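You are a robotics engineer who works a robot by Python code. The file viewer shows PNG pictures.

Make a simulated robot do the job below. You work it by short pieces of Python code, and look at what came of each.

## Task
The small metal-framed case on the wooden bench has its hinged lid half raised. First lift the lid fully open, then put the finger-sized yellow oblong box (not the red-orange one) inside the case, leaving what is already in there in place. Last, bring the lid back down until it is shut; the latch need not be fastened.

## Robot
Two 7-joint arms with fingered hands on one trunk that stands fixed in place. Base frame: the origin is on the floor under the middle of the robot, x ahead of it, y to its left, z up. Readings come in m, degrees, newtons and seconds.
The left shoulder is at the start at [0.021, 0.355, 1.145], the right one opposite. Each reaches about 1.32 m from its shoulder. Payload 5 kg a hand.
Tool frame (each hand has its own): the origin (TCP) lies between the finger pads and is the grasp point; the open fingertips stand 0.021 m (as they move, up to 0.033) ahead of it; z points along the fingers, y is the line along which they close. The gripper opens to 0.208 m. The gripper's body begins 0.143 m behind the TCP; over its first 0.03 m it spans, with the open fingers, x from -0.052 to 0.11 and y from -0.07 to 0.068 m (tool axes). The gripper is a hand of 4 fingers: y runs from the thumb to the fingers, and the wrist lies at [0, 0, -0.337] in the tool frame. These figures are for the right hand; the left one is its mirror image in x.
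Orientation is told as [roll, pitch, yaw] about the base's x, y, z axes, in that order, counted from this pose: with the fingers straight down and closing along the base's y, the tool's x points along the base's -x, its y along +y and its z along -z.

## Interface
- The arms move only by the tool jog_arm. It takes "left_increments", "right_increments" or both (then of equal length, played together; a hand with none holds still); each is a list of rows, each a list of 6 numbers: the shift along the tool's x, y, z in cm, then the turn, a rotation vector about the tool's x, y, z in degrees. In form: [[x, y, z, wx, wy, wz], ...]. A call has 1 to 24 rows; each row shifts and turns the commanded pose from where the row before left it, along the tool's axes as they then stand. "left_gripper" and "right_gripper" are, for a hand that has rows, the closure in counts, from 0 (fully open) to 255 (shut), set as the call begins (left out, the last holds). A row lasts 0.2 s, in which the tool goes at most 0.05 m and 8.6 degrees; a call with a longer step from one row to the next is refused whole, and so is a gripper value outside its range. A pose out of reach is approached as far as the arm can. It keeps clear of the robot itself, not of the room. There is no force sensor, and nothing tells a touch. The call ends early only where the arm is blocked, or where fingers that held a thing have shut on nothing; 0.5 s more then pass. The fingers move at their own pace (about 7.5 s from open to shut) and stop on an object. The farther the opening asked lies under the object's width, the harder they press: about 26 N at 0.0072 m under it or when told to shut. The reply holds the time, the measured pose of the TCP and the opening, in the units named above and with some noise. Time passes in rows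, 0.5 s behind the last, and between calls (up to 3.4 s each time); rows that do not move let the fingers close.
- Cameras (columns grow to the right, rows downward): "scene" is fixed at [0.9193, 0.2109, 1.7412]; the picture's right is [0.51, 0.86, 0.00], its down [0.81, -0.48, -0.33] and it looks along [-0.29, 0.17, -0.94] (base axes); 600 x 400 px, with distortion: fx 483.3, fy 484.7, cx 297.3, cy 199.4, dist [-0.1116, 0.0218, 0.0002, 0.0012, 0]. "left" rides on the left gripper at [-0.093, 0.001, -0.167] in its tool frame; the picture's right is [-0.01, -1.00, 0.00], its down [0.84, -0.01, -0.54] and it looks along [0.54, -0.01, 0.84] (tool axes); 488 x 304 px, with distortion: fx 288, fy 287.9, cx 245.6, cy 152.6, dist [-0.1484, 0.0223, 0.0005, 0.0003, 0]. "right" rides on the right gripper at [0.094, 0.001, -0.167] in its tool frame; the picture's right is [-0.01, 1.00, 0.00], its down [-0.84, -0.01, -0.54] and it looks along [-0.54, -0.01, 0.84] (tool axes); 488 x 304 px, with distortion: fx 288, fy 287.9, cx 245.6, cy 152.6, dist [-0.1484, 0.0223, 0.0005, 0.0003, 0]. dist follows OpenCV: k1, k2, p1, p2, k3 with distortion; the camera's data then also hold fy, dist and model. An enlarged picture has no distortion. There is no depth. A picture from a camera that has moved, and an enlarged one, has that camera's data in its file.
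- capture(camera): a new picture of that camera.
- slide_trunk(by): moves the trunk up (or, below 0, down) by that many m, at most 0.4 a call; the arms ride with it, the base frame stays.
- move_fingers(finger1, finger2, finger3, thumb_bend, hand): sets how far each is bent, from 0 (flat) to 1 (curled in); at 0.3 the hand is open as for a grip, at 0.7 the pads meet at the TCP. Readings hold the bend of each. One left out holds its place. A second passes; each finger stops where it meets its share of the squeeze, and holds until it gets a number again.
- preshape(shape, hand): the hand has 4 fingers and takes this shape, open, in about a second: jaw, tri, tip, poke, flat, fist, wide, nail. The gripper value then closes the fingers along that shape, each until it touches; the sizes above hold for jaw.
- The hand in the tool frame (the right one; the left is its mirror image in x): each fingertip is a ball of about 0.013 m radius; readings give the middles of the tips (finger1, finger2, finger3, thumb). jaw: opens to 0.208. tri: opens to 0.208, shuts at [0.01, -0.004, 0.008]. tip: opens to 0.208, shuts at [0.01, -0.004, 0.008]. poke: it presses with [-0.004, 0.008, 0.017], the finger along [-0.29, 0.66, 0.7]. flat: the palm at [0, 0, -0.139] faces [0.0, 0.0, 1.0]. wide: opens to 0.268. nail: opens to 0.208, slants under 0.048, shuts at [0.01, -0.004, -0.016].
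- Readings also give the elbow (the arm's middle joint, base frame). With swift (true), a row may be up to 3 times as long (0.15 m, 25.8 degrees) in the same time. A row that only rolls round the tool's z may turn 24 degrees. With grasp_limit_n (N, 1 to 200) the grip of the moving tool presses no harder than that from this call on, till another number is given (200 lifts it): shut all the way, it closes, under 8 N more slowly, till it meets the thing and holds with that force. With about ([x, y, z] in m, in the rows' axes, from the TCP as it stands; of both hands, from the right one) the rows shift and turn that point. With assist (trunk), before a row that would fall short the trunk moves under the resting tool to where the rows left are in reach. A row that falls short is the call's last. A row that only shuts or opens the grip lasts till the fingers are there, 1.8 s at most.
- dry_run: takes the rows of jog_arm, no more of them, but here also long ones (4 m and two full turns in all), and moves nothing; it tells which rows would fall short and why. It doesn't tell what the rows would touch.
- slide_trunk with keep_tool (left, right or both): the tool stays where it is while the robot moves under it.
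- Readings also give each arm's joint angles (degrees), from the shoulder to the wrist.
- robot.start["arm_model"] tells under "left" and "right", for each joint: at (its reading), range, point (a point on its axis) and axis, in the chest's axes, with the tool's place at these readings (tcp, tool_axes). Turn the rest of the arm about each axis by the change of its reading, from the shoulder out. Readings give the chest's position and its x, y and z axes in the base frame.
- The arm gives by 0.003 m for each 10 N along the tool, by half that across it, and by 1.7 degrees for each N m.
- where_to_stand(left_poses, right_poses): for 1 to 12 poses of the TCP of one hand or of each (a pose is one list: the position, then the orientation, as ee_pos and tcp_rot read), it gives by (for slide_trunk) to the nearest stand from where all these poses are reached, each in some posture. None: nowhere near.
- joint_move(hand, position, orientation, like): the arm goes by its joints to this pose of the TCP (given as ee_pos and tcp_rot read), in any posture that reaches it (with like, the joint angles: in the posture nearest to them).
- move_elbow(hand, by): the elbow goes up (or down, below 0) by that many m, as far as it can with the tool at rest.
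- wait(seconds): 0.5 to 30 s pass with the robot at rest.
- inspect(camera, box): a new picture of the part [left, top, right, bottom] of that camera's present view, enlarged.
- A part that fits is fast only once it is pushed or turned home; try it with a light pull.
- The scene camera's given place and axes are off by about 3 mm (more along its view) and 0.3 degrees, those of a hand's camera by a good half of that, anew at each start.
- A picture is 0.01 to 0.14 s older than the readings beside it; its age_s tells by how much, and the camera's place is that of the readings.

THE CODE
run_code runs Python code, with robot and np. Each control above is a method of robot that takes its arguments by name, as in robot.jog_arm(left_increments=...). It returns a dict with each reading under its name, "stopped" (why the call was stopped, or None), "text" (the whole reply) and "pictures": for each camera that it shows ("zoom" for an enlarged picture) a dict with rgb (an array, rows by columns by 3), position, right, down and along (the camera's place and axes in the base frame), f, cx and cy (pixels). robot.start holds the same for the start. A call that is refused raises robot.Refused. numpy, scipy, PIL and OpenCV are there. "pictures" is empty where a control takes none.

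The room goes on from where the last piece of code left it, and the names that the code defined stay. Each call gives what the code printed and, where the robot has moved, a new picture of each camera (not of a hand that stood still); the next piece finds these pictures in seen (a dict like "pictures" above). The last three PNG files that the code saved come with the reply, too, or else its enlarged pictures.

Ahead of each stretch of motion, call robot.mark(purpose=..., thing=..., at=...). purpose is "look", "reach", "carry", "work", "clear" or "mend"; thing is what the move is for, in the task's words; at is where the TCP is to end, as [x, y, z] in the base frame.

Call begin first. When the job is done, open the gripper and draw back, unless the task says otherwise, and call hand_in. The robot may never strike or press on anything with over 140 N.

Request:
begin()

```text
The code runs in /workdir/runs/start0.
time: 0.0
left_ee_pos: [0.6503, 0.7049, 0.9622]
left_tcp_rot: [0.0, 0.0, 27.6]
left_width: 0.2077
left_shape: jaw
left_bend: [0.3, 0.3, 0.3, 0.3]
left_fingertips: [[-0.0287, 0.1167, 0.0077], [0.0293, 0.1173, 0.008], [0.028, -0.1179, 0.0078], [-0.0288, -0.1171, 0.0075]]
left_joint angles: [-28.3, 123.9, 19.2, 91.8, -60.2, 76.9, -50.0]
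left_elbow: [0.1928, 0.7725, 1.3896]
right_ee_pos: [0.6744, 0.0008, 0.9976]
right_tcp_rot: [0.0, 0.1, 27.5]
right_width: 0.2076
right_shape: jaw
right_bend: [0.3, 0.3, 0.3, 0.3]
right_fingertips: [[0.0296, 0.1155, 0.0089], [-0.0294, 0.1165, 0.0088], [-0.0287, -0.1159, 0.0089], [0.0293, -0.1175, 0.008]]
right_joint angles: [110.5, 13.3, -95.7, 86.0, -70.2, 90.6, 134.3]
right_elbow: [0.4945, -0.4358, 1.3159]
trunk travel left (down, up): [-0.523, 0.098]
chest position: [0.0011, 0.0002, 1.146]
chest axes: [[1.0, 0.0, -0.0029], [0.0, 1.0, 0.0], [0.0029, 0.0, 1.0]]
at 0 s; pictures: scene, right, left
```

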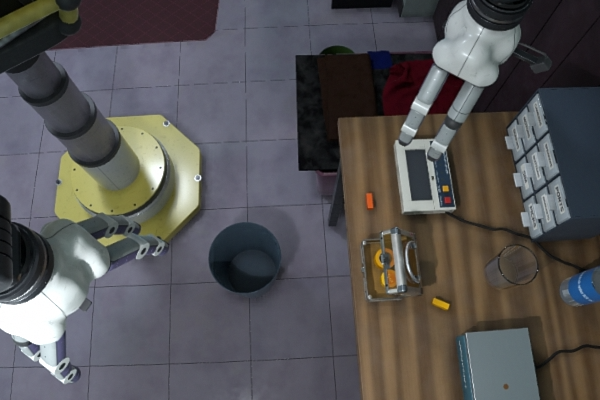

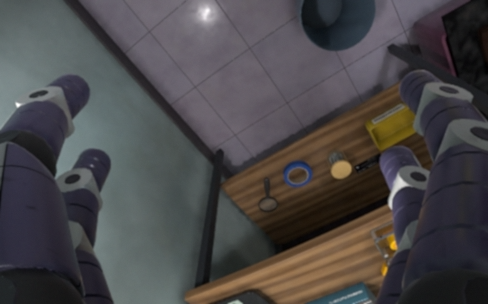

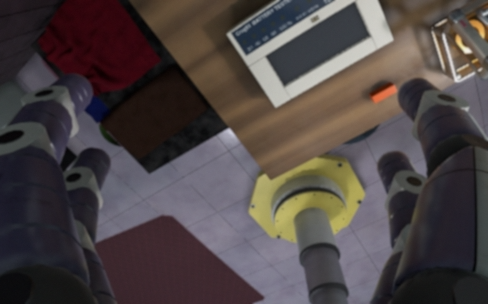

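```python
print(robot.start.keys())
for k,v in robot.start.items():
    if k not in ('pictures','text'): print(k, v)
for c,p in robot.start['pictures'].items():
    print(c, {k:(v if k!='rgb' else v.shape) for k,v in p.items()})
r=robot.inspect(camera='scene', box=[345,215,465,325])
print(r['text'])
print({k:(v if k!='rgb' else v.shape) for k,v in r['pictures']['zoom'].items()})
```

```text
dict_keys(['stopped', 'text', 'time', 'left_ee_pos', 'left_tcp_rot', 'left_width', 'left_shape', 'left_bend', 'left_fingertips', 'left_joint angles', 'left_elbow', 'right_ee_pos', 'right_tcp_rot', 'right_width', 'right_shape', 'right_bend', 'right_fingertips', 'right_joint angles', 'right_elbow', 'trunk travel left (down, up)', 'chest position', 'chest axes', 'pictures', 'arm_model'])
stopped None
time 0.0
left_ee_pos [0.6503, 0.7049, 0.9622]
left_tcp_rot [0.0, 0.0, 27.6]
left_width 0.2077
left_shape jaw
left_bend [0.3, 0.3, 0.3, 0.3]
left_fingertips [[-0.0287, 0.1167, 0.0077], [0.0293, 0.1173, 0.008], [0.028, -0.1179, 0.0078], [-0.0288, -0.1171, 0.0075]]
left_joint angles [-28.3, 123.9, 19.2, 91.8, -60.2, 76.9, -50.0]
left_elbow [0.1928, 0.7725, 1.3896]
right_ee_pos [0.6744, 0.0008, 0.9976]
right_tcp_rot [0.0, 0.1, 27.5]
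right_width 0.2076
right_shape jaw
right_bend [0.3, 0.3, 0.3, 0.3]
right_fingertips [[0.0296, 0.1155, 0.0089], [-0.0294, 0.1165, 0.0088], [-0.0287, -0.1159, 0.0089], [0.0293, -0.1175, 0.008]]
right_joint angles [110.5, 13.3, -95.7, 86.0, -70.2, 90.6, 134.3]
right_elbow [0.4945, -0.4358, 1.3159]
trunk travel left (down, up) [-0.523, 0.098]
chest position [0.0011, 0.0002, 1.146]
chest axes [[1.0, 0.0, -0.0029], [0.0, 1.0, 0.0], [0.0029, 0.0, 1.0]]
arm_model {'left': {'at': [-28.31, 123.93, 19.17, 91.79, -60.24, 76.92, -49.98], 'range': [[-66.0, 170.0], [-23.0, 147.0], [-147.0, 147.0], [2.0, 144.0], [-164.0, 164.0], [-115.0, 115.0], [-172.0, 172.0]], 'point': [[0.02, 0.2686, 0.0], [0.02, 0.3553, 0.0], [0.0605, 0.4822, 0.0751], [0.1906, 0.7714, 0.2427], [0.3449, 0.7705, 0.2271], [0.6494, 0.7036, 0.1557], [0.6496, 0.7036, 0.1007]], 'axis': [[0.0, -1.0, 0.0], [0.8804, 0.0, -0.4742], [-0.2647, -0.8297, -0.4914], [-0.0825, 0.5272, -0.8457], [-0.9521, 0.2091, 0.2232], [0.2147, 0.9767, 0.001], [-0.0033, -0.0003, 1.0]], 'slides': [False, False, False, False, False, False, False], 'tcp': [0.6505, 0.7037, -0.1815], 'tool_axes': [[-0.886, -0.4636, -0.003], [-0.4636, 0.886, -0.0013], [0.0033, 0.0003, -1.0]]}, 'right': {'at': [110.52, 13.26, -95.69, 85.96, -70.2, 90.59, 134.28], 'range': [[-66.0, 170.0], [-23.0, 147.0], [-147.0, 147.0], [2.0, 144.0], [-164.0, 164.0], [-115.0, 115.0], [-172.0, 172.0]], 'point': [[0.02, -0.2686, 0.0], [0.02, -0.3553, 0.0], [0.1594, -0.3904, 0.0522], [0.4938, -0.4362, 0.1734], [0.574, -0.3043, 0.1877], [0.6738, -0.0004, 0.1913], [0.674, -0.0004, 0.1363]], 'axis': [[0.0, -1.0, 0.0], [0.3505, 0.0, -0.9366], [0.9116, -0.2294, 0.3411], [-0.3274, 0.0965, 0.9399], [0.3122, 0.95, 0.0113], [-0.95, 0.3122, -0.0026], [0.0028, 0.0001, -1.0]], 'slides': [False, False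, False, False, False, False, False], 'tcp': [0.6748, -0.0004, -0.1458], 'tool_axes': [[-0.8868, -0.4622, -0.0026], [-0.4622, 0.8868, -0.0012], [0.0028, 0.0001, -1.0]]}}
scene {'position': array([0.9193, 0.2109, 1.7412]), 'right': array([0.5123, 0.8588, 0.    ]), 'down': array([ 0.8096, -0.483 , -0.3334]), 'along': array([-0.2863,  0.1708, -0.9428]), 'f': 483.3, 'cx': 297.3, 'cy': 199.4, 'fy': 484.7, 'dist': array([-0.1116,  0.0218,  0.0002,  0.0012,  0.    ]), 'model': 'radial', 'age_s': 0.042, 'rgb': (400, 600, 3)}
right {'position': array([ 0.5882, -0.0424,  1.1643]), 'right': array([-4.503e-01,  8.929e-01,  2.000e-04]), 'down': array([0.7523, 0.3792, 0.5388]), 'along': array([ 0.4811,  0.2427, -0.8424]), 'f': 288.0, 'cx': 245.6, 'cy': 152.6, 'fy': 287.9, 'dist': array([-0.1484,  0.0223,  0.0005,  0.0003,  0.    ]), 'model': 'radial', 'age_s': 0.043, 'rgb': (304, 488, 3)}
left {'position': array([0.7333, 0.7466, 1.1274]), 'right': array([ 0.4753, -0.8798, -0.0026]), 'down': array([-0.7412, -0.402 ,  0.5376]), 'along': array([-0.474 , -0.2536, -0.8432]), 'f': 288.0, 'cx': 245.6, 'cy': 152.6, 'fy': 287.9, 'dist': array([-0.1484,  0.0223,  0.0005,  0.0003,  0.    ]), 'model': 'radial', 'age_s': 0.036, 'rgb': (304, 488, 3)}
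3.53 times; it has an f, cx and cy of its own
{'position': array([0.9193, 0.2109, 1.7412]), 'right': array([0.5123, 0.8588, 0.    ]), 'down': array([ 0.8096, -0.483 , -0.3334]), 'along': array([-0.2863,  0.1708, -0.9428]), 'f': 1704.1, 'cx': -85.8, 'cy': -55.0, 'age_s': 0.042, 'rgb': (396, 600, 3)}
at 0 s; pictures: 002_zoom.png
```

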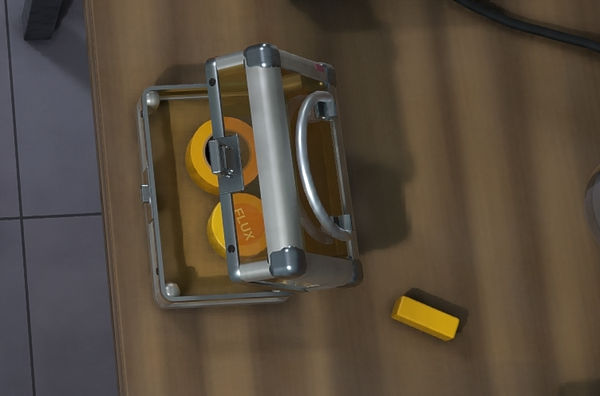

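```python
from PIL import Image
import cv2
Z={}
def zoom(name,cam,box,scale=2):
    r=robot.inspect(camera=cam, box=box)
    p=r['pictures']['zoom']; Z[name]=p
    im=Image.fromarray(p['rgb']); im=im.resize((im.width*scale,im.height*scale),Image.LANCZOS); im.save(name+'.png')
    print(name,r['text'],{k:(v if k!='rgb' else v.shape) for k,v in p.items()})
    return p
zoom('s1','scene',[345,222,445,308])
zoom('l1','left',[408,0,488,90])
zoom('r1','right',[340,205,440,304])
```

```text
s1 4.53 times; it has an f, cx and cy of its own {'position': array([0.9193, 0.2109, 1.7412]), 'right': array([0.5123, 0.8588, 0.    ]), 'down': array([ 0.8096, -0.483 , -0.3334]), 'along': array([-0.2863,  0.1708, -0.9428]), 'f': 2190.6, 'cx': -148.0, 'cy': -102.5, 'age_s': 0.042, 'rgb': (396, 600, 3)}
l1 2.64 times; it has an f, cx and cy of its own {'position': array([0.7333, 0.7466, 1.1274]), 'right': array([ 0.4753, -0.8798, -0.0026]), 'down': array([-0.7412, -0.402 ,  0.5376]), 'along': array([-0.474 , -0.2536, -0.8432]), 'f': 760.4, 'cx': -299.5, 'cy': 483.7, 'age_s': 0.036, 'rgb': (308, 488, 3)}
r1 2.61 times; it has an f, cx and cy of its own {'position': array([ 0.5882, -0.0424,  1.1643]), 'right': array([-4.503e-01,  8.929e-01,  2.000e-04]), 'down': array([0.7523, 0.3792, 0.5388]), 'along': array([ 0.4811,  0.2427, -0.8424]), 'f': 750.9, 'cx': -169.3, 'cy': -139.8, 'age_s': 0.043, 'rgb': (308, 488, 3)}
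at 0 s; pictures: s1.png, l1.png, r1.png
```

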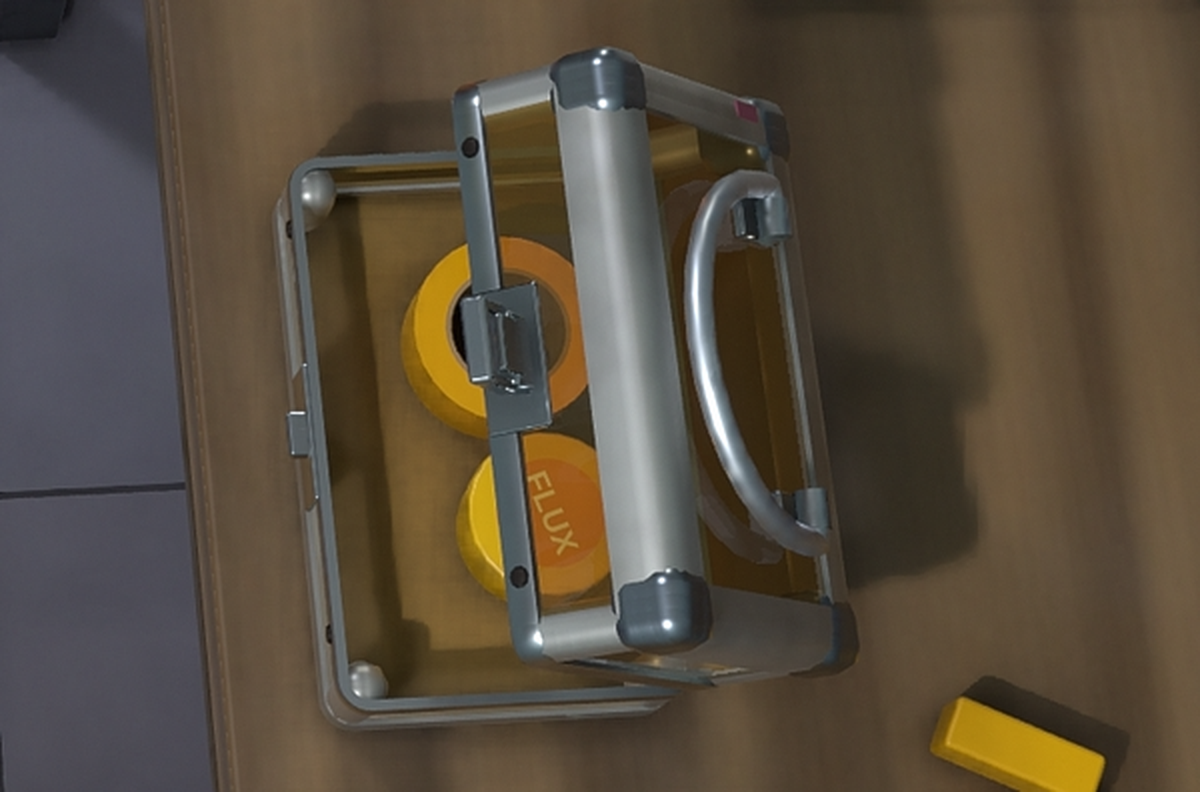

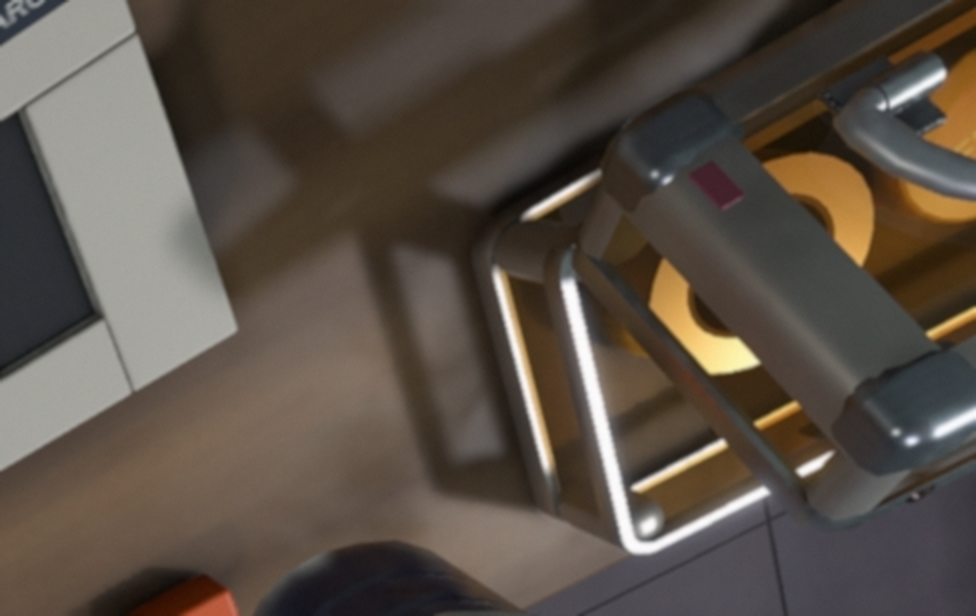

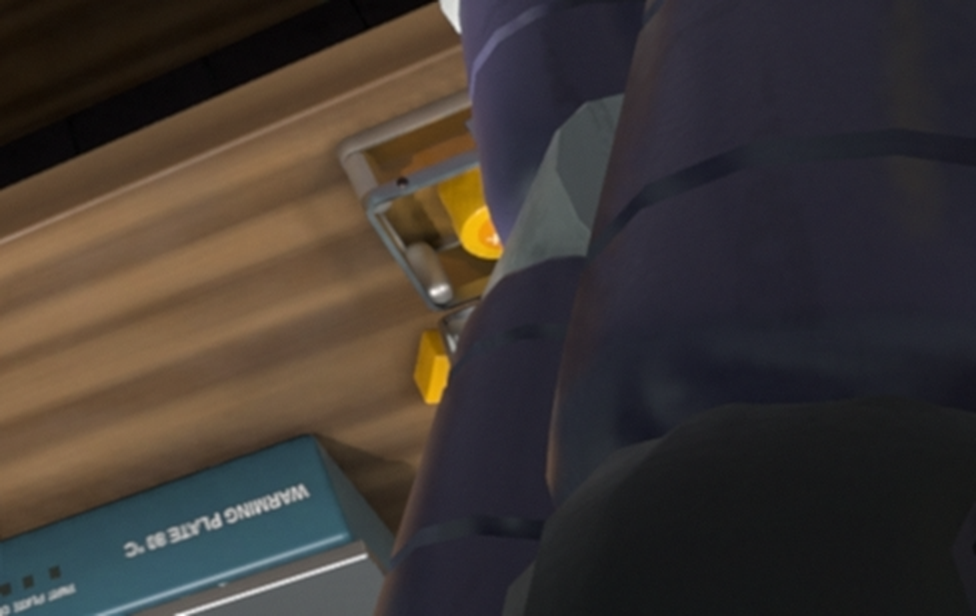

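```python
np.set_printoptions(precision=4,suppress=True)
def ray(p,u,v,s=1):
    u=(u+0.5)/s-0.5; v=(v+0.5)/s-0.5
    if 'dist' in p:
        K=np.array([[p['f'],0,p['cx']],[0,p['fy'],p['cy']],[0,0,1]])
        x,y=cv2.undistortPoints(np.array([[[u,v]]],float),K,np.array(p['dist']))[0,0]
    else:
        x=(u-p['cx'])/p['f']; y=(v-p['cy'])/p['f']
    d=x*np.array(p['right'])+y*np.array(p['down'])+np.array(p['along'])
    return np.array(p['position']), d/np.linalg.norm(d)
def tri(*rays):
    A=np.zeros((3,3));b=np.zeros(3)
    for o,d in rays:
        M=np.eye(3)-np.outer(d,d);A+=M;b+=M@o
    X=np.linalg.solve(A,b)
    return X,[round(float(np.linalg.norm(np.cross(X-o,d))),4) for o,d in rays]
def onz(r,z):
    o,d=r; return o+d*(z-o[2])/d[2]
def proj(p,X,s=1):
    X=np.atleast_2d(X)-np.array(p['position'])
    x=X@np.array(p['right']);y=X@np.array(p['down']);z=X@np.array(p['along'])
    x=x/z;y=y/z
    if 'dist' in p:
        k1,k2,p1,p2,k3=p['dist'];r2=x*x+y*y;g=1+k1*r2+k2*r2*r2
        x,y=x*g+2*p1*x*y+p2*(r2+2*x*x), y*g+p1*(r2+2*y*y)+2*p2*x*y
    u=x*p['f']+p['cx'];v=y*p.get('fy',p['f'])+p['cy']
    return np.stack([(u+.5)*s-.5,(v+.5)*s-.5],1)
S,L,R_=Z['s1'],Z['l1'],Z['r1']
print('rim near',tri(ray(S,302,166,2),ray(L,635,547,2)))
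print('rim far',tri(ray(S,351,704,2),ray(R_,371,204,2)))
print('sticker',tri(ray(S,746,110,2),ray(L,717,186,2)))
print('lid rivet',tri(ray(S,470,147,2),ray(L,920,495,2)))
print('base rivet',tri(ray(S,329,633,2),ray(R_,402,182,2)))
print('ball',tri(ray(S,315,193,2),ray(L,646,520,2)))
zoom('s2','scene',[330,105,470,225])
zoom('l2','left',[220,0,420,190])
zoom('s3','scene',[420,285,465,320])
```

```text
rim near (array([0.7736, 0.4536, 0.787 ]), [0.0003, 0.0003])
rim far (array([0.8771, 0.3984, 0.7876]), [0.0023, 0.0023])
sticker (array([0.8184, 0.5318, 0.829 ]), [0.0005, 0.0005])
lid rivet (array([0.7974, 0.4703, 0.8492]), [0.0007, 0.0007])
base rivet (array([0.8627, 0.4024, 0.7866]), [0.0015, 0.0015])
ball (array([0.7795, 0.4536, 0.7833]), [0.0005, 0.0005])
s2 3.25 times; it has an f, cx and cy of its own {'position': array([0.9193, 0.2109, 1.7412]), 'right': array([0.5123, 0.8588, 0.    ]), 'down': array([ 0.8096, -0.483 , -0.3334]), 'along': array([-0.2863,  0.1708, -0.9428]), 'f': 1570.9, 'cx': -38.9, 'cy': 311.5, 'age_s': 0.042, 'rgb': (396, 600, 3)}
l2 1.46 times; it has an f, cx and cy of its own {'position': array([0.7333, 0.7466, 1.1274]), 'right': array([ 0.4753, -0.8798, -0.0026]), 'down': array([-0.7412, -0.402 ,  0.5376]), 'along': array([-0.474 , -0.2536, -0.8432]), 'f': 421.5, 'cx': 120.9, 'cy': 250.0, 'age_s': 0.036, 'rgb': (308, 488, 3)}
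s3 10.86 times; it has an f, cx and cy of its own {'position': array([0.9193, 0.2109, 1.7412]), 'right': array([0.5123, 0.8588, 0.    ]), 'down': array([ 0.8096, -0.483 , -0.3334]), 'along': array([-0.2863,  0.1708, -0.9428]), 'f': 5250.0, 'cx': -1301.4, 'cy': -936.3, 'age_s': 0.042, 'rgb': (396, 600, 3)}
at 0 s; pictures: s2.png, l2.png, s3.png
```

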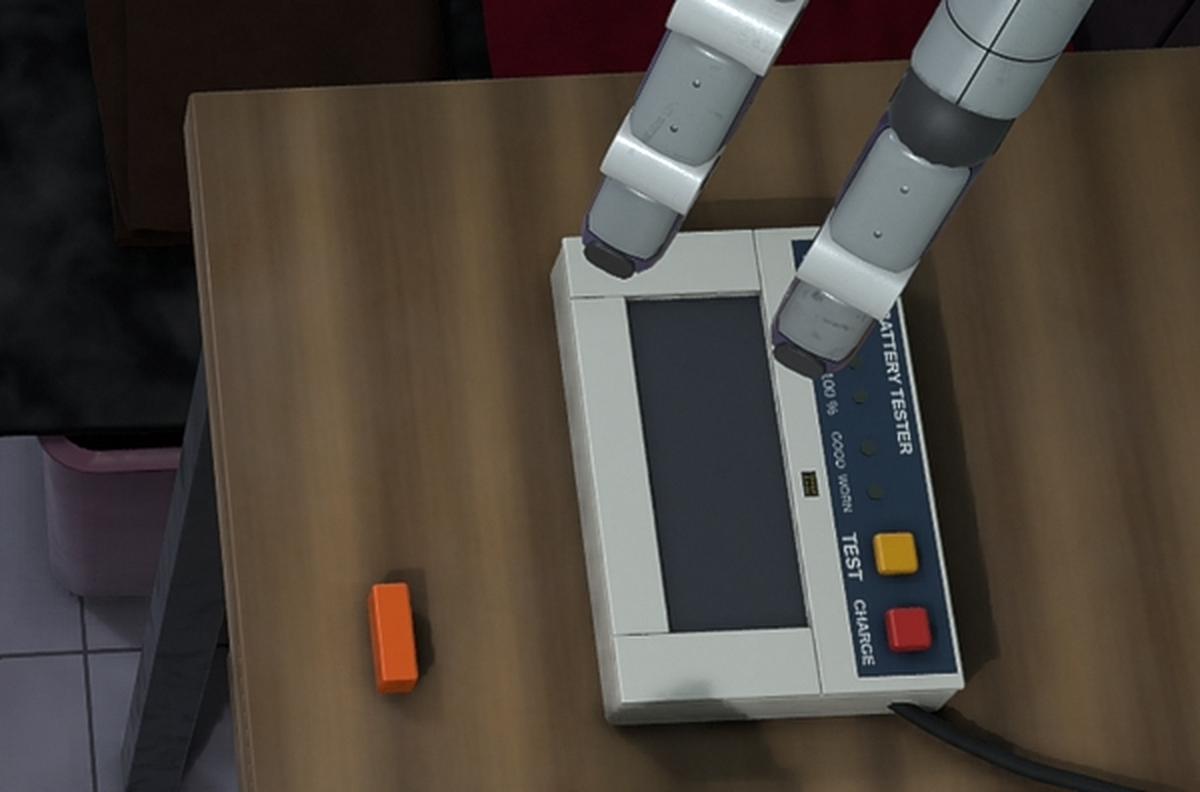

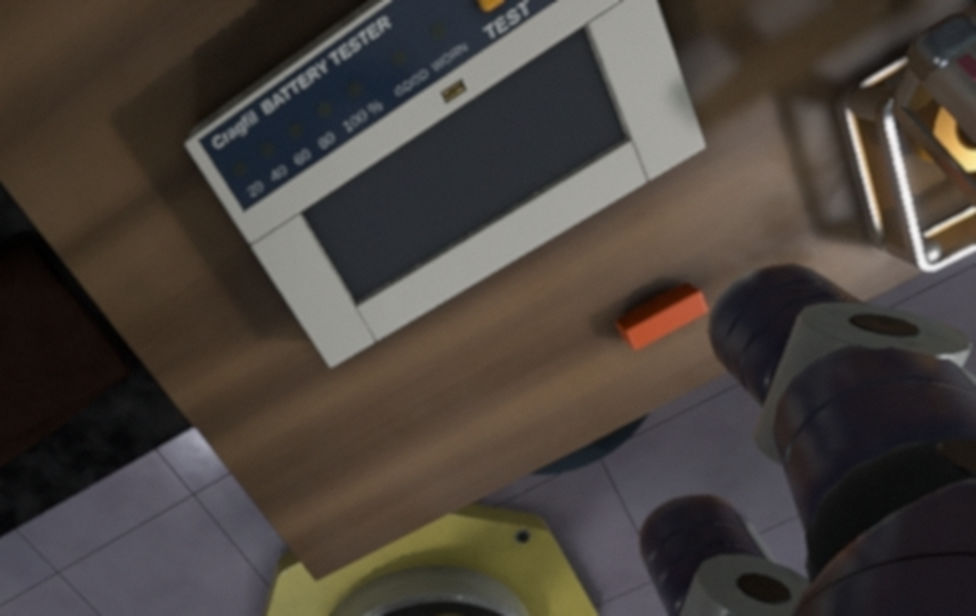

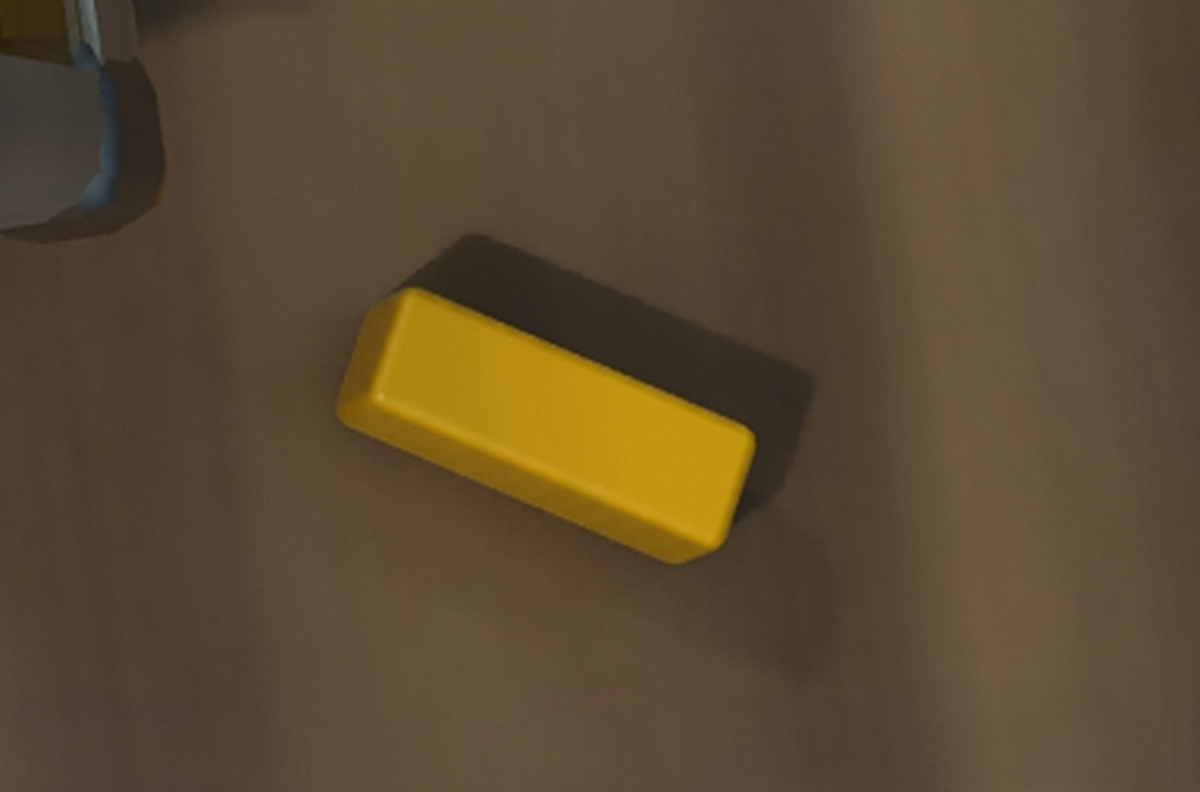

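```python
S2,L2,S3=Z['s2'],Z['l2'],Z['s3']
print('bench corner',tri(ray(S2,190,94,2),ray(L2,317,580,2)))
print('red top a',tri(ray(S2,372,585,2),ray(L2,637,350,2)))
print('red top b',tri(ray(S2,384,682,2),ray(L2,708,311,2)))
print('tester a',tri(ray(S2,563,238,2),ray(L2,332,367,2)))
print('tester b',tri(ray(S2,621,702,2),ray(L2,706,146,2)))
print('tester c',onz(ray(S2,963,686,2),0.77),onz(ray(L2,186,145,2),0.77))
zoom('r2','right',[368,222,402,282])
zoom('l3','left',[425,5,488,85])
zoom('s4','scene',[440,225,600,400])
```

```text
bench corner (array([0.4974, 0.5729, 0.7546]), [0.0, 0.0])
red top a (array([0.6883, 0.5209, 0.7698]), [0.0003, 0.0003])
red top b (array([0.7176, 0.5058, 0.7689]), [0.0009, 0.0009])
tester a (array([0.6201, 0.6414, 0.7828]), [0.0003, 0.0003])
tester b (array([0.7655, 0.5634, 0.7821]), [0.0003, 0.0003])
tester c [0.8164 0.6667 0.77  ] [0.6688 0.7381 0.77  ]
r2 4.51 times; it has an f, cx and cy of its own {'position': array([ 0.5882, -0.0424,  1.1643]), 'right': array([-0.4503,  0.8929,  0.0002]), 'down': array([0.7523, 0.3792, 0.5388]), 'along': array([ 0.4811,  0.2427, -0.8424]), 'f': 1298.3, 'cx': -424.5, 'cy': -324.7, 'age_s': 0.043, 'rgb': (308, 488, 3)}
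l3 2.97 times; it has an f, cx and cy of its own {'position': array([0.7333, 0.7466, 1.1274]), 'right': array([ 0.4753, -0.8798, -0.0026]), 'down': array([-0.7412, -0.402 ,  0.5376]), 'along': array([-0.474 , -0.2536, -0.8432]), 'f': 855.3, 'cx': -397.7, 'cy': 524.3, 'age_s': 0.036, 'rgb': (308, 488, 3)}
s4 2.12 times; it has an f, cx and cy of its own {'position': array([0.9193, 0.2109, 1.7412]), 'right': array([0.5123, 0.8588, 0.    ]), 'down': array([ 0.8096, -0.483 , -0.3334]), 'along': array([-0.2863,  0.1708, -0.9428]), 'f': 1022.8, 'cx': -88.7, 'cy': -54.7, 'age_s': 0.042, 'rgb': (396, 600, 3)}
at 0 s; pictures: r2.png, l3.png, s4.png
```

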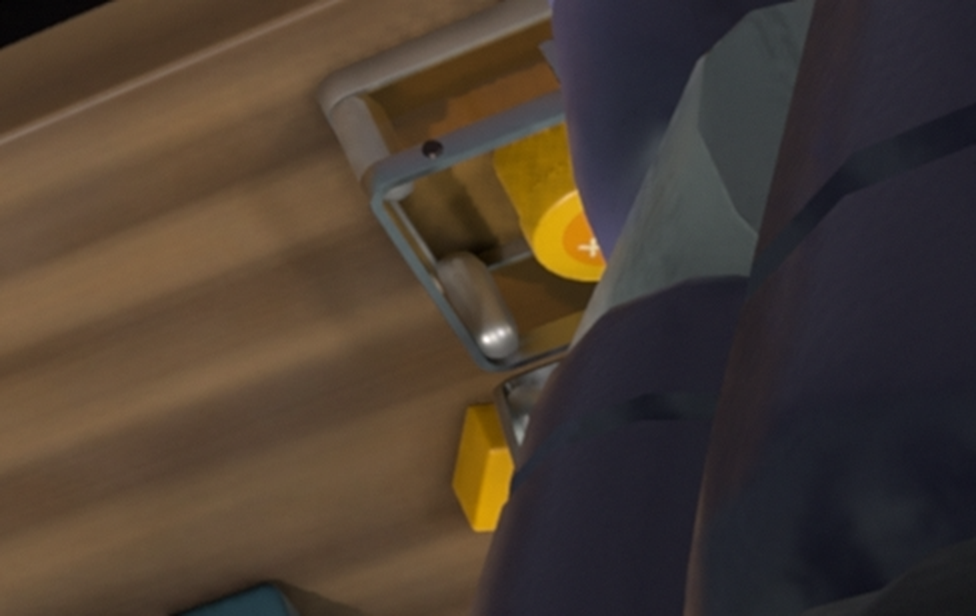

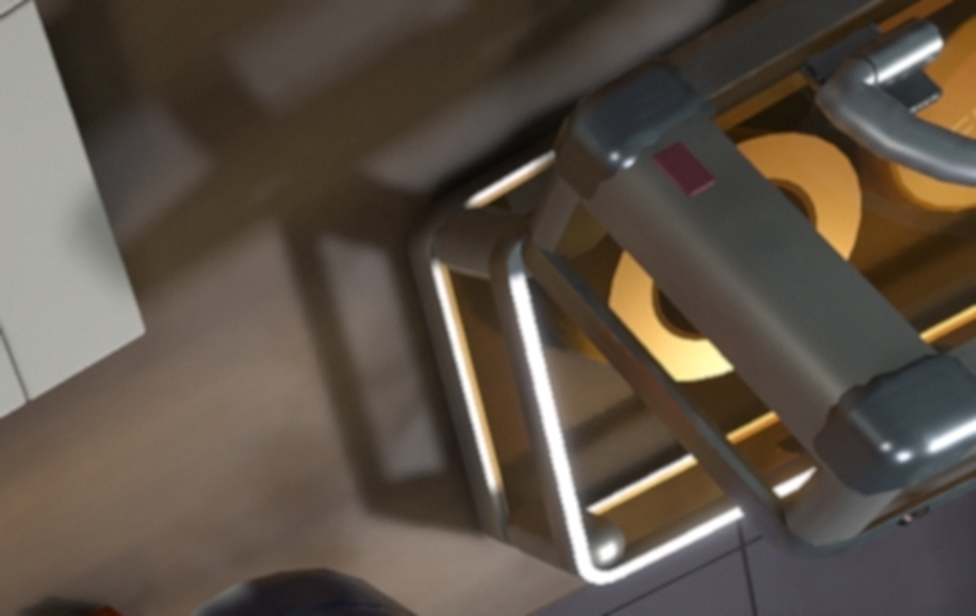

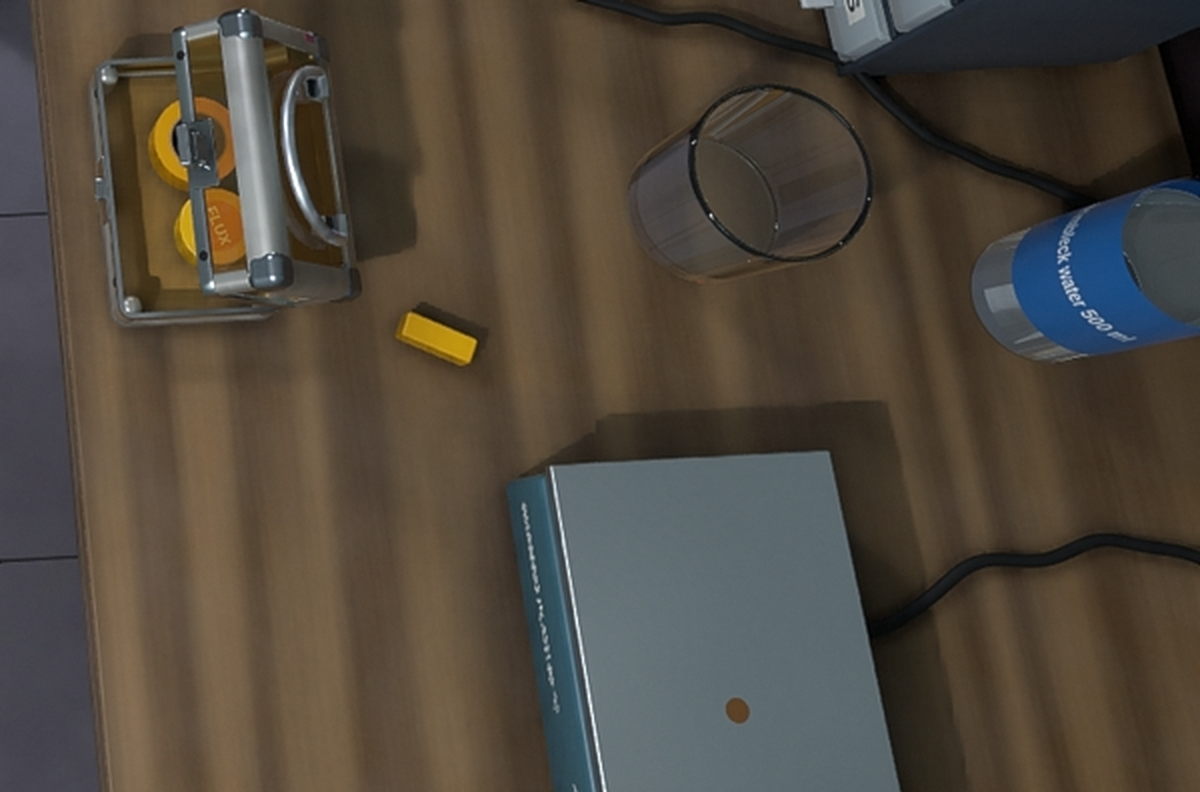

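```python
R2,L3,S4=Z['r2'],Z['l3'],Z['s4']
zb=0.755; zr=0.788
# front rim outer edge
p1=onz(ray(S,290,200,2),zr); p2=onz(ray(S,338,690,2),zr)
ua=(p2-p1);ua/=np.linalg.norm(ua); print(p1,p2,np.degrees(np.arctan2(ua[1],ua[0])))
q1=onz(ray(S,320,156,2),zr); q2=onz(ray(S,455,151,2),zr); d=q2-q1; print(q1,q2,np.degrees(np.arctan2(d[1],d[0])))
q3=onz(ray(S,365,712,2),zr); q4=onz(ray(S,660,697,2),zr); d=q4-q3; print(q3,q4,np.degrees(np.arctan2(d[1],d[0])))
ang=np.radians(-28.0); ua=np.array([np.cos(ang),np.sin(ang),0]); ub=np.array([-np.sin(ang),np.cos(ang),0]); uz=np.array([0,0,1.])
B=np.stack([ua,ub,uz],1)
O=ua*((q1+q3)/2@ua)+ub*((p1+p2)/2@ub)  # front middle, z=0
def toC(X): return (np.array(X)-O)@B
def toW(c): return O+np.array(c)@B.T
print('O',O)
for n,X in dict(p1=p1,p2=p2,q1=q1,q2=q2,q3=q3,q4=q4).items(): print(n,toC(X))
def T(n,*r):
    X,e=tri(*r); print(n,toC(X),e)
T('sticker',ray(S,746,110,2),ray(L3,684,168,2))
T('lid rivet',ray(S,470,147,2),ray(L3,912,517,2))
T('lid front rim corner',ray(S,456,92,2),ray(L3,795,535,2))
T('handle mount',ray(S,778,215,2),ray(L3,903,55,2))
T('ylw corner top',ray(S3,372,403,2),ray(R2,490,450,2))
T('ylw corner bot',ray(S3,335,418,2),ray(R2,466,406,2))
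T('ylw corner top2',ray(S3,718,550,2),ray(R2,473,530,2))
T('ylw corner bot2',ray(S3,675,566,2),ray(R2,452,485,2))
T('flux X',ray(S,566,545,2),ray(R2,590,247,2))
for n,p,uv in [('L rim back',L3,(512,245)),('L rim front',L3,(590,585)),('R rim back',R2,(487,372)),('R rim front',R2,(368,190)),('R lid back rim',R2,(495,385))]:
    print(n,toC(onz(ray(p,*uv,2),zr)))
for n,p,uv in [('L bot back',L3,(412,225)),('L bot front',L3,(485,538)),('R bot front',R2,(317,88)),('S bot front far',S,(325,728)),('S bot back far',S,(665,712))]:
    print(n,toC(onz(ray(p,*uv,2),zb+0.003)))
```

```text
[0.7792 0.4468 0.788 ] [0.875  0.3961 0.788 ] -27.910692999987365
[0.7742 0.4582 0.788 ] [0.7887 0.4848 0.788 ] 61.36477473794167
[0.8819 0.3985 0.788 ] [0.9118 0.4547 0.788 ] 62.05014587783124
O [0.825  0.4226 0.    ]
p1 [-0.0518 -0.0001  0.788 ]
p2 [0.0566 0.0001 0.788 ]
q1 [-0.0616  0.0076  0.788 ]
q2 [-0.0612  0.0379  0.788 ]
q3 [0.0616 0.0054 0.788 ]
q4 [0.0615 0.0691 0.788 ]
sticker [-0.0571  0.0935  0.8287] [0.0004, 0.0004]
lid rivet [-0.0468  0.0292  0.8491] [0.0007, 0.0007]
lid front rim corner [-0.0596  0.0299  0.842 ] [0.0009, 0.0009]
handle mount [-0.032   0.0955  0.8358] [0.0004, 0.0004]
ylw corner top [0.0715 0.1338 0.7725] [0.0014, 0.0014]
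ylw corner bot [0.0717 0.1336 0.7603] [0.001, 0.001]
ylw corner top2 [0.0863 0.163  0.7728] [0.0012, 0.0012]
ylw corner bot2 [0.0863 0.1628 0.7604] [0.0012, 0.0012]
flux X [0.0259 0.0536 0.7851] [0.0016, 0.0016]
L rim back [-0.0613  0.0764  0.788 ]
L rim front [-0.0615  0.002   0.788 ]
R rim back [0.0581 0.0796 0.788 ]
R rim front [0.0572 0.0035 0.788 ]
R lid back rim [0.0583 0.0853 0.788 ]
L bot back [-0.0616  0.0763  0.758 ]
L bot front [-0.0631  0.0041  0.758 ]
R bot front [0.0577 0.0054 0.758 ]
S bot front far [0.0608 0.0009 0.758 ]
S bot back far [0.061  0.0765 0.758 ]
at 0 s; pictures: none, as the robot has not moved
```

```python
from PIL import ImageDraw
W=0.0615;D=0.079;hb=0.081;hz=0.789;LH=0.032
def lidpt(a,r,h,th):
    # r: distance from the hinge toward the front; h: height above lid rim
    t=np.radians(th)
    return np.array([a,hb-r*np.cos(t)+h*np.sin(t),hz+r*np.sin(t)+h*np.cos(t)])
def boxedges(f):
    E=[]
    import itertools
    for c in itertools.product([0,1],repeat=3):
        for i in range(3):
            if c[i]==0:
                d=list(c);d[i]=1;E.append((f(*c),f(*d)))
    return E
def overlay(name,p,th,s=2,extra=[]):
    im=Image.fromarray(p['rgb']); im=im.resize((im.width*s,im.height*s),Image.LANCZOS); dr=ImageDraw.Draw(im)
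    Eb=boxedges(lambda i,j,k:np.array([W*(2*i-1),D*j,[zb,hz][k]]))
    El=boxedges(lambda i,j,k:lidpt(W*(2*i-1),hb-D*j,LH*k,th))
    for E,col in((Eb,'lime'),(El,'red'),(extra,'cyan')):
        for x,y in E:
            P=proj(p,toW(np.linspace(x,y,8)),s); dr.line([tuple(q) for q in P],fill=col,width=1)
    im.save(name+'.png')
overlay('o1',S,48);overlay('o2',L3,48);overlay('o3',R2,48)
```

```text
at 0 s; pictures: o1.png, o2.png, o3.png
```

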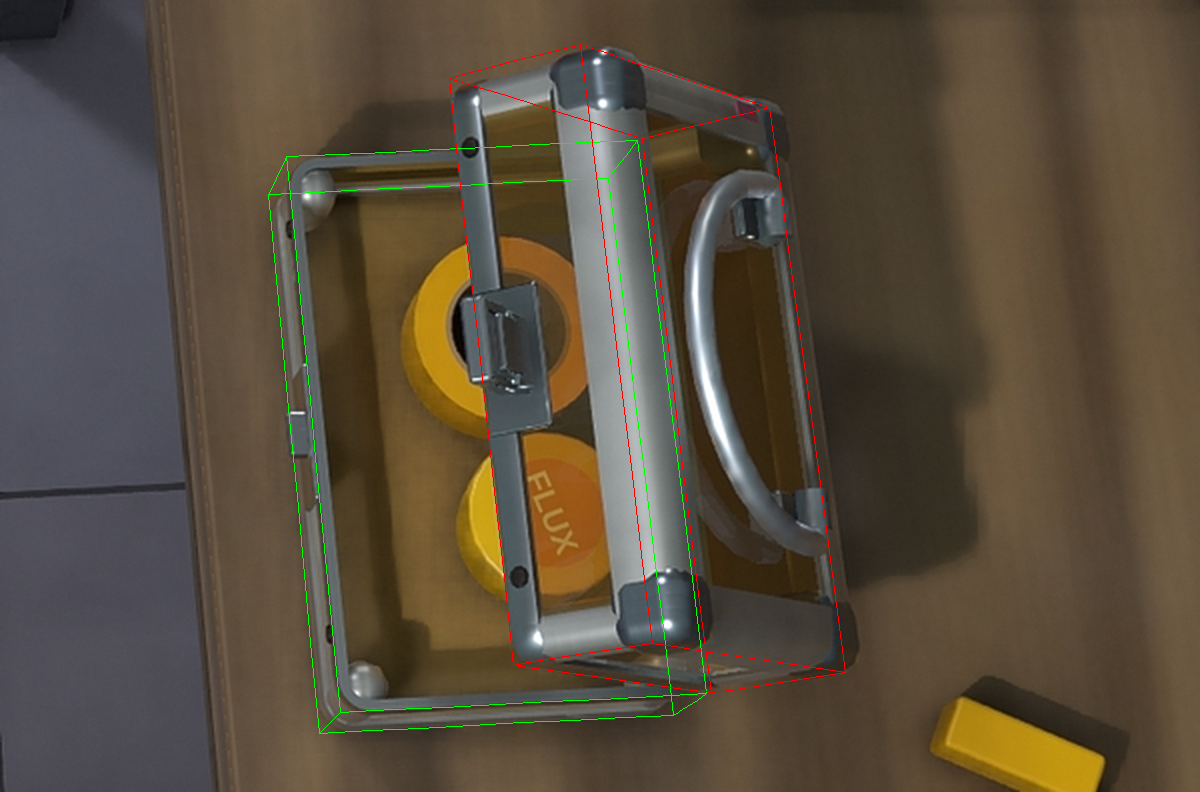

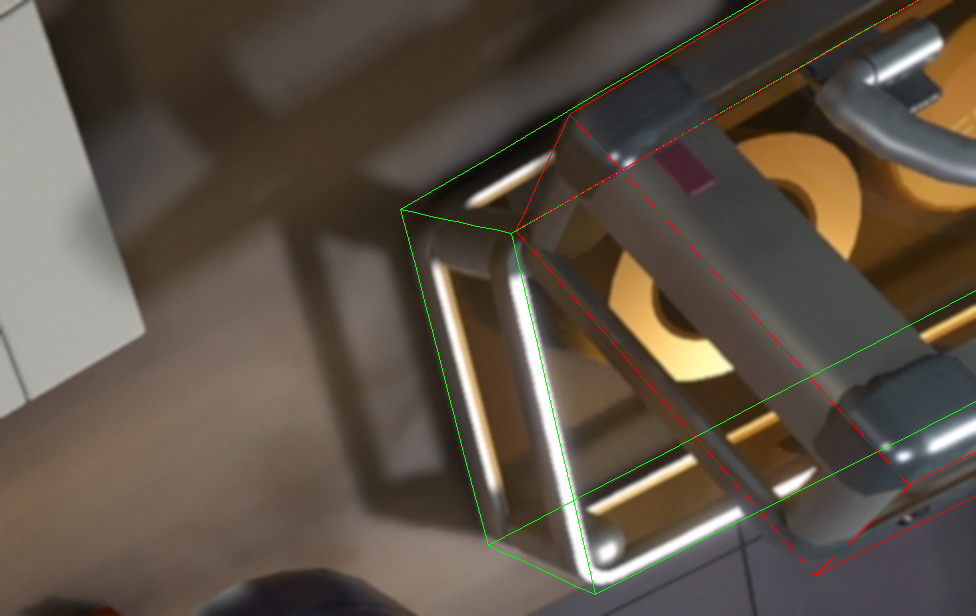

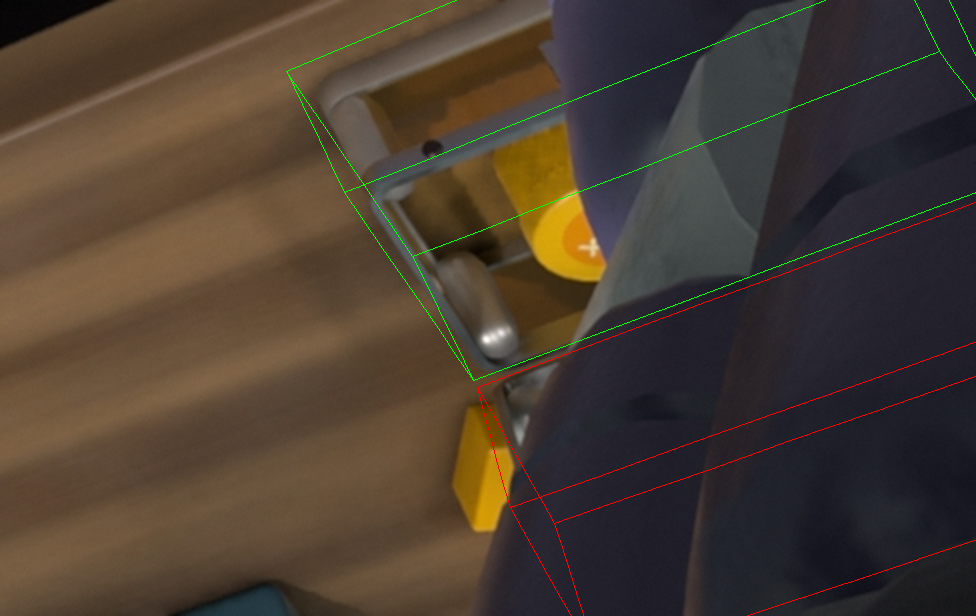

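```python
zoom('h1','scene',[70,200,180,275])
zoom('h2','scene',[385,60,490,170])
zoom('h3','scene',[0,310,100,395])
for z in (0.768,0.770,0.772):
    C=[toC(onz(ray(S3,*uv,2),z)) for uv in [(409,283),(760,432),(720,555),(369,405)]]
    print(z,np.mean(C,0),[np.linalg.norm(C[i]-C[(i+1)%4]).round(4) for i in range(4)],np.degrees(np.arctan2(*(C[1]-C[0])[[1,0]])),C[3],C[2])
print('bottom',toC(onz(ray(S3,331,421,2),zb)),toC(onz(ray(S3,677,569,2),zb)))
for z in (0.772,0.777,0.782):
    print('tape',z,[toC(onz(ray(S,*uv,2),z)) for uv in [(413,333),(500,237),(510,421)]])
    print('tin',z,[toC(onz(ray(S,*uv,2),z)) for uv in [(467,520),(542,433),(553,596)]])
print('tape bot',toC(onz(ray(S,401,352,2),0.758)),'tin bot',toC(onz(ray(S,456,532,2),0.758)))
print('inner rim',toC(onz(ray(S,311,330,2),0.789)),toC(onz(ray(S,338,570,2),0.789)),toC(onz(ray(S,450,694,2),0.789)),toC(onz(ray(S,400,164,2),0.789)))
print('bench edge',toC(onz(ray(S,160,50,2),zb)),toC(onz(ray(S,228,760,2),zb)))
```

```text
h1 5.14 times; it has an f, cx and cy of its own {'position': array([0.9193, 0.2109, 1.7412]), 'right': array([0.5123, 0.8588, 0.    ]), 'down': array([ 0.8096, -0.483 , -0.3334]), 'along': array([-0.2863,  0.1708, -0.9428]), 'f': 2483.5, 'cx': 1205.2, 'cy': -3.2, 'age_s': 0.042, 'rgb': (396, 600, 3)}
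h2 3.49 times; it has an f, cx and cy of its own {'position': array([0.9193, 0.2109, 1.7412]), 'right': array([0.5123, 0.8588, 0.    ]), 'down': array([ 0.8096, -0.483 , -0.3334]), 'along': array([-0.2863,  0.1708, -0.9428]), 'f': 1687.2, 'cx': -198.9, 'cy': 498.3, 'age_s': 0.042, 'rgb': (396, 600, 3)}
h3 4.18 times; it has an f, cx and cy of its own {'position': array([0.9193, 0.2109, 1.7412]), 'right': array([0.5123, 0.8588, 0.    ]), 'down': array([ 0.8096, -0.483 , -0.3334]), 'along': array([-0.2863,  0.1708, -0.9428]), 'f': 2018.5, 'cx': 1358.8, 'cy': -472.4, 'age_s': 0.042, 'rgb': (396, 600, 3)}
0.768 [0.0746 0.152  0.768 ] [np.float64(0.0335), np.float64(0.012), np.float64(0.0334), np.float64(0.012)] 63.56133280685521 [0.0725 0.1344 0.768 ] [0.0874 0.1644 0.768 ]
0.77 [0.0748 0.1514 0.77  ] [np.float64(0.0335), np.float64(0.012), np.float64(0.0334), np.float64(0.012)] 63.56133280685539 [0.0727 0.1338 0.77  ] [0.0876 0.1637 0.77  ]
0.772 [0.075  0.1508 0.772 ] [np.float64(0.0334), np.float64(0.012), np.float64(0.0333), np.float64(0.0119)] 63.56133280685515 [0.073  0.1333 0.772 ] [0.0878 0.1631 0.772 ]
bottom [0.0723 0.1344 0.755 ] [0.0872 0.1643 0.755 ]
tape 0.772 [array([-0.0238,  0.0271,  0.772 ]), array([-0.0448,  0.049 ,  0.772 ]), array([-0.0028,  0.0466,  0.772 ])]
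tin 0.772 [array([0.0188, 0.0347, 0.772 ]), array([0.0002, 0.0535, 0.772 ]), array([0.0364, 0.0518, 0.772 ])]
tape 0.777 [array([-0.0227,  0.0262,  0.777 ]), array([-0.0437,  0.048 ,  0.777 ]), array([-0.0019,  0.0457,  0.777 ])]
tin 0.777 [array([0.0196, 0.0338, 0.777 ]), array([0.0012, 0.0525, 0.777 ]), array([0.0372, 0.0508, 0.777 ])]
tape 0.782 [array([-0.0216,  0.0253,  0.782 ]), array([-0.0425,  0.047 ,  0.782 ]), array([-0.0009,  0.0447,  0.782 ])]
tin 0.782 [array([0.0205, 0.0328, 0.782 ]), array([0.0021, 0.0514, 0.782 ]), array([0.0379, 0.0498, 0.782 ])]
tape bot [-0.0225  0.0263  0.758 ] tin bot [0.019  0.0345 0.758 ]
inner rim [-0.0219  0.0016  0.789 ] [0.0311 0.0024 0.789 ] [0.0588 0.0239 0.789 ] [-0.0586  0.0251  0.789 ]
bench edge [-0.0973 -0.0221  0.755 ] [ 0.0664 -0.0208  0.755 ]
at 0 s; pictures: h1.png, h2.png, h3.png
```

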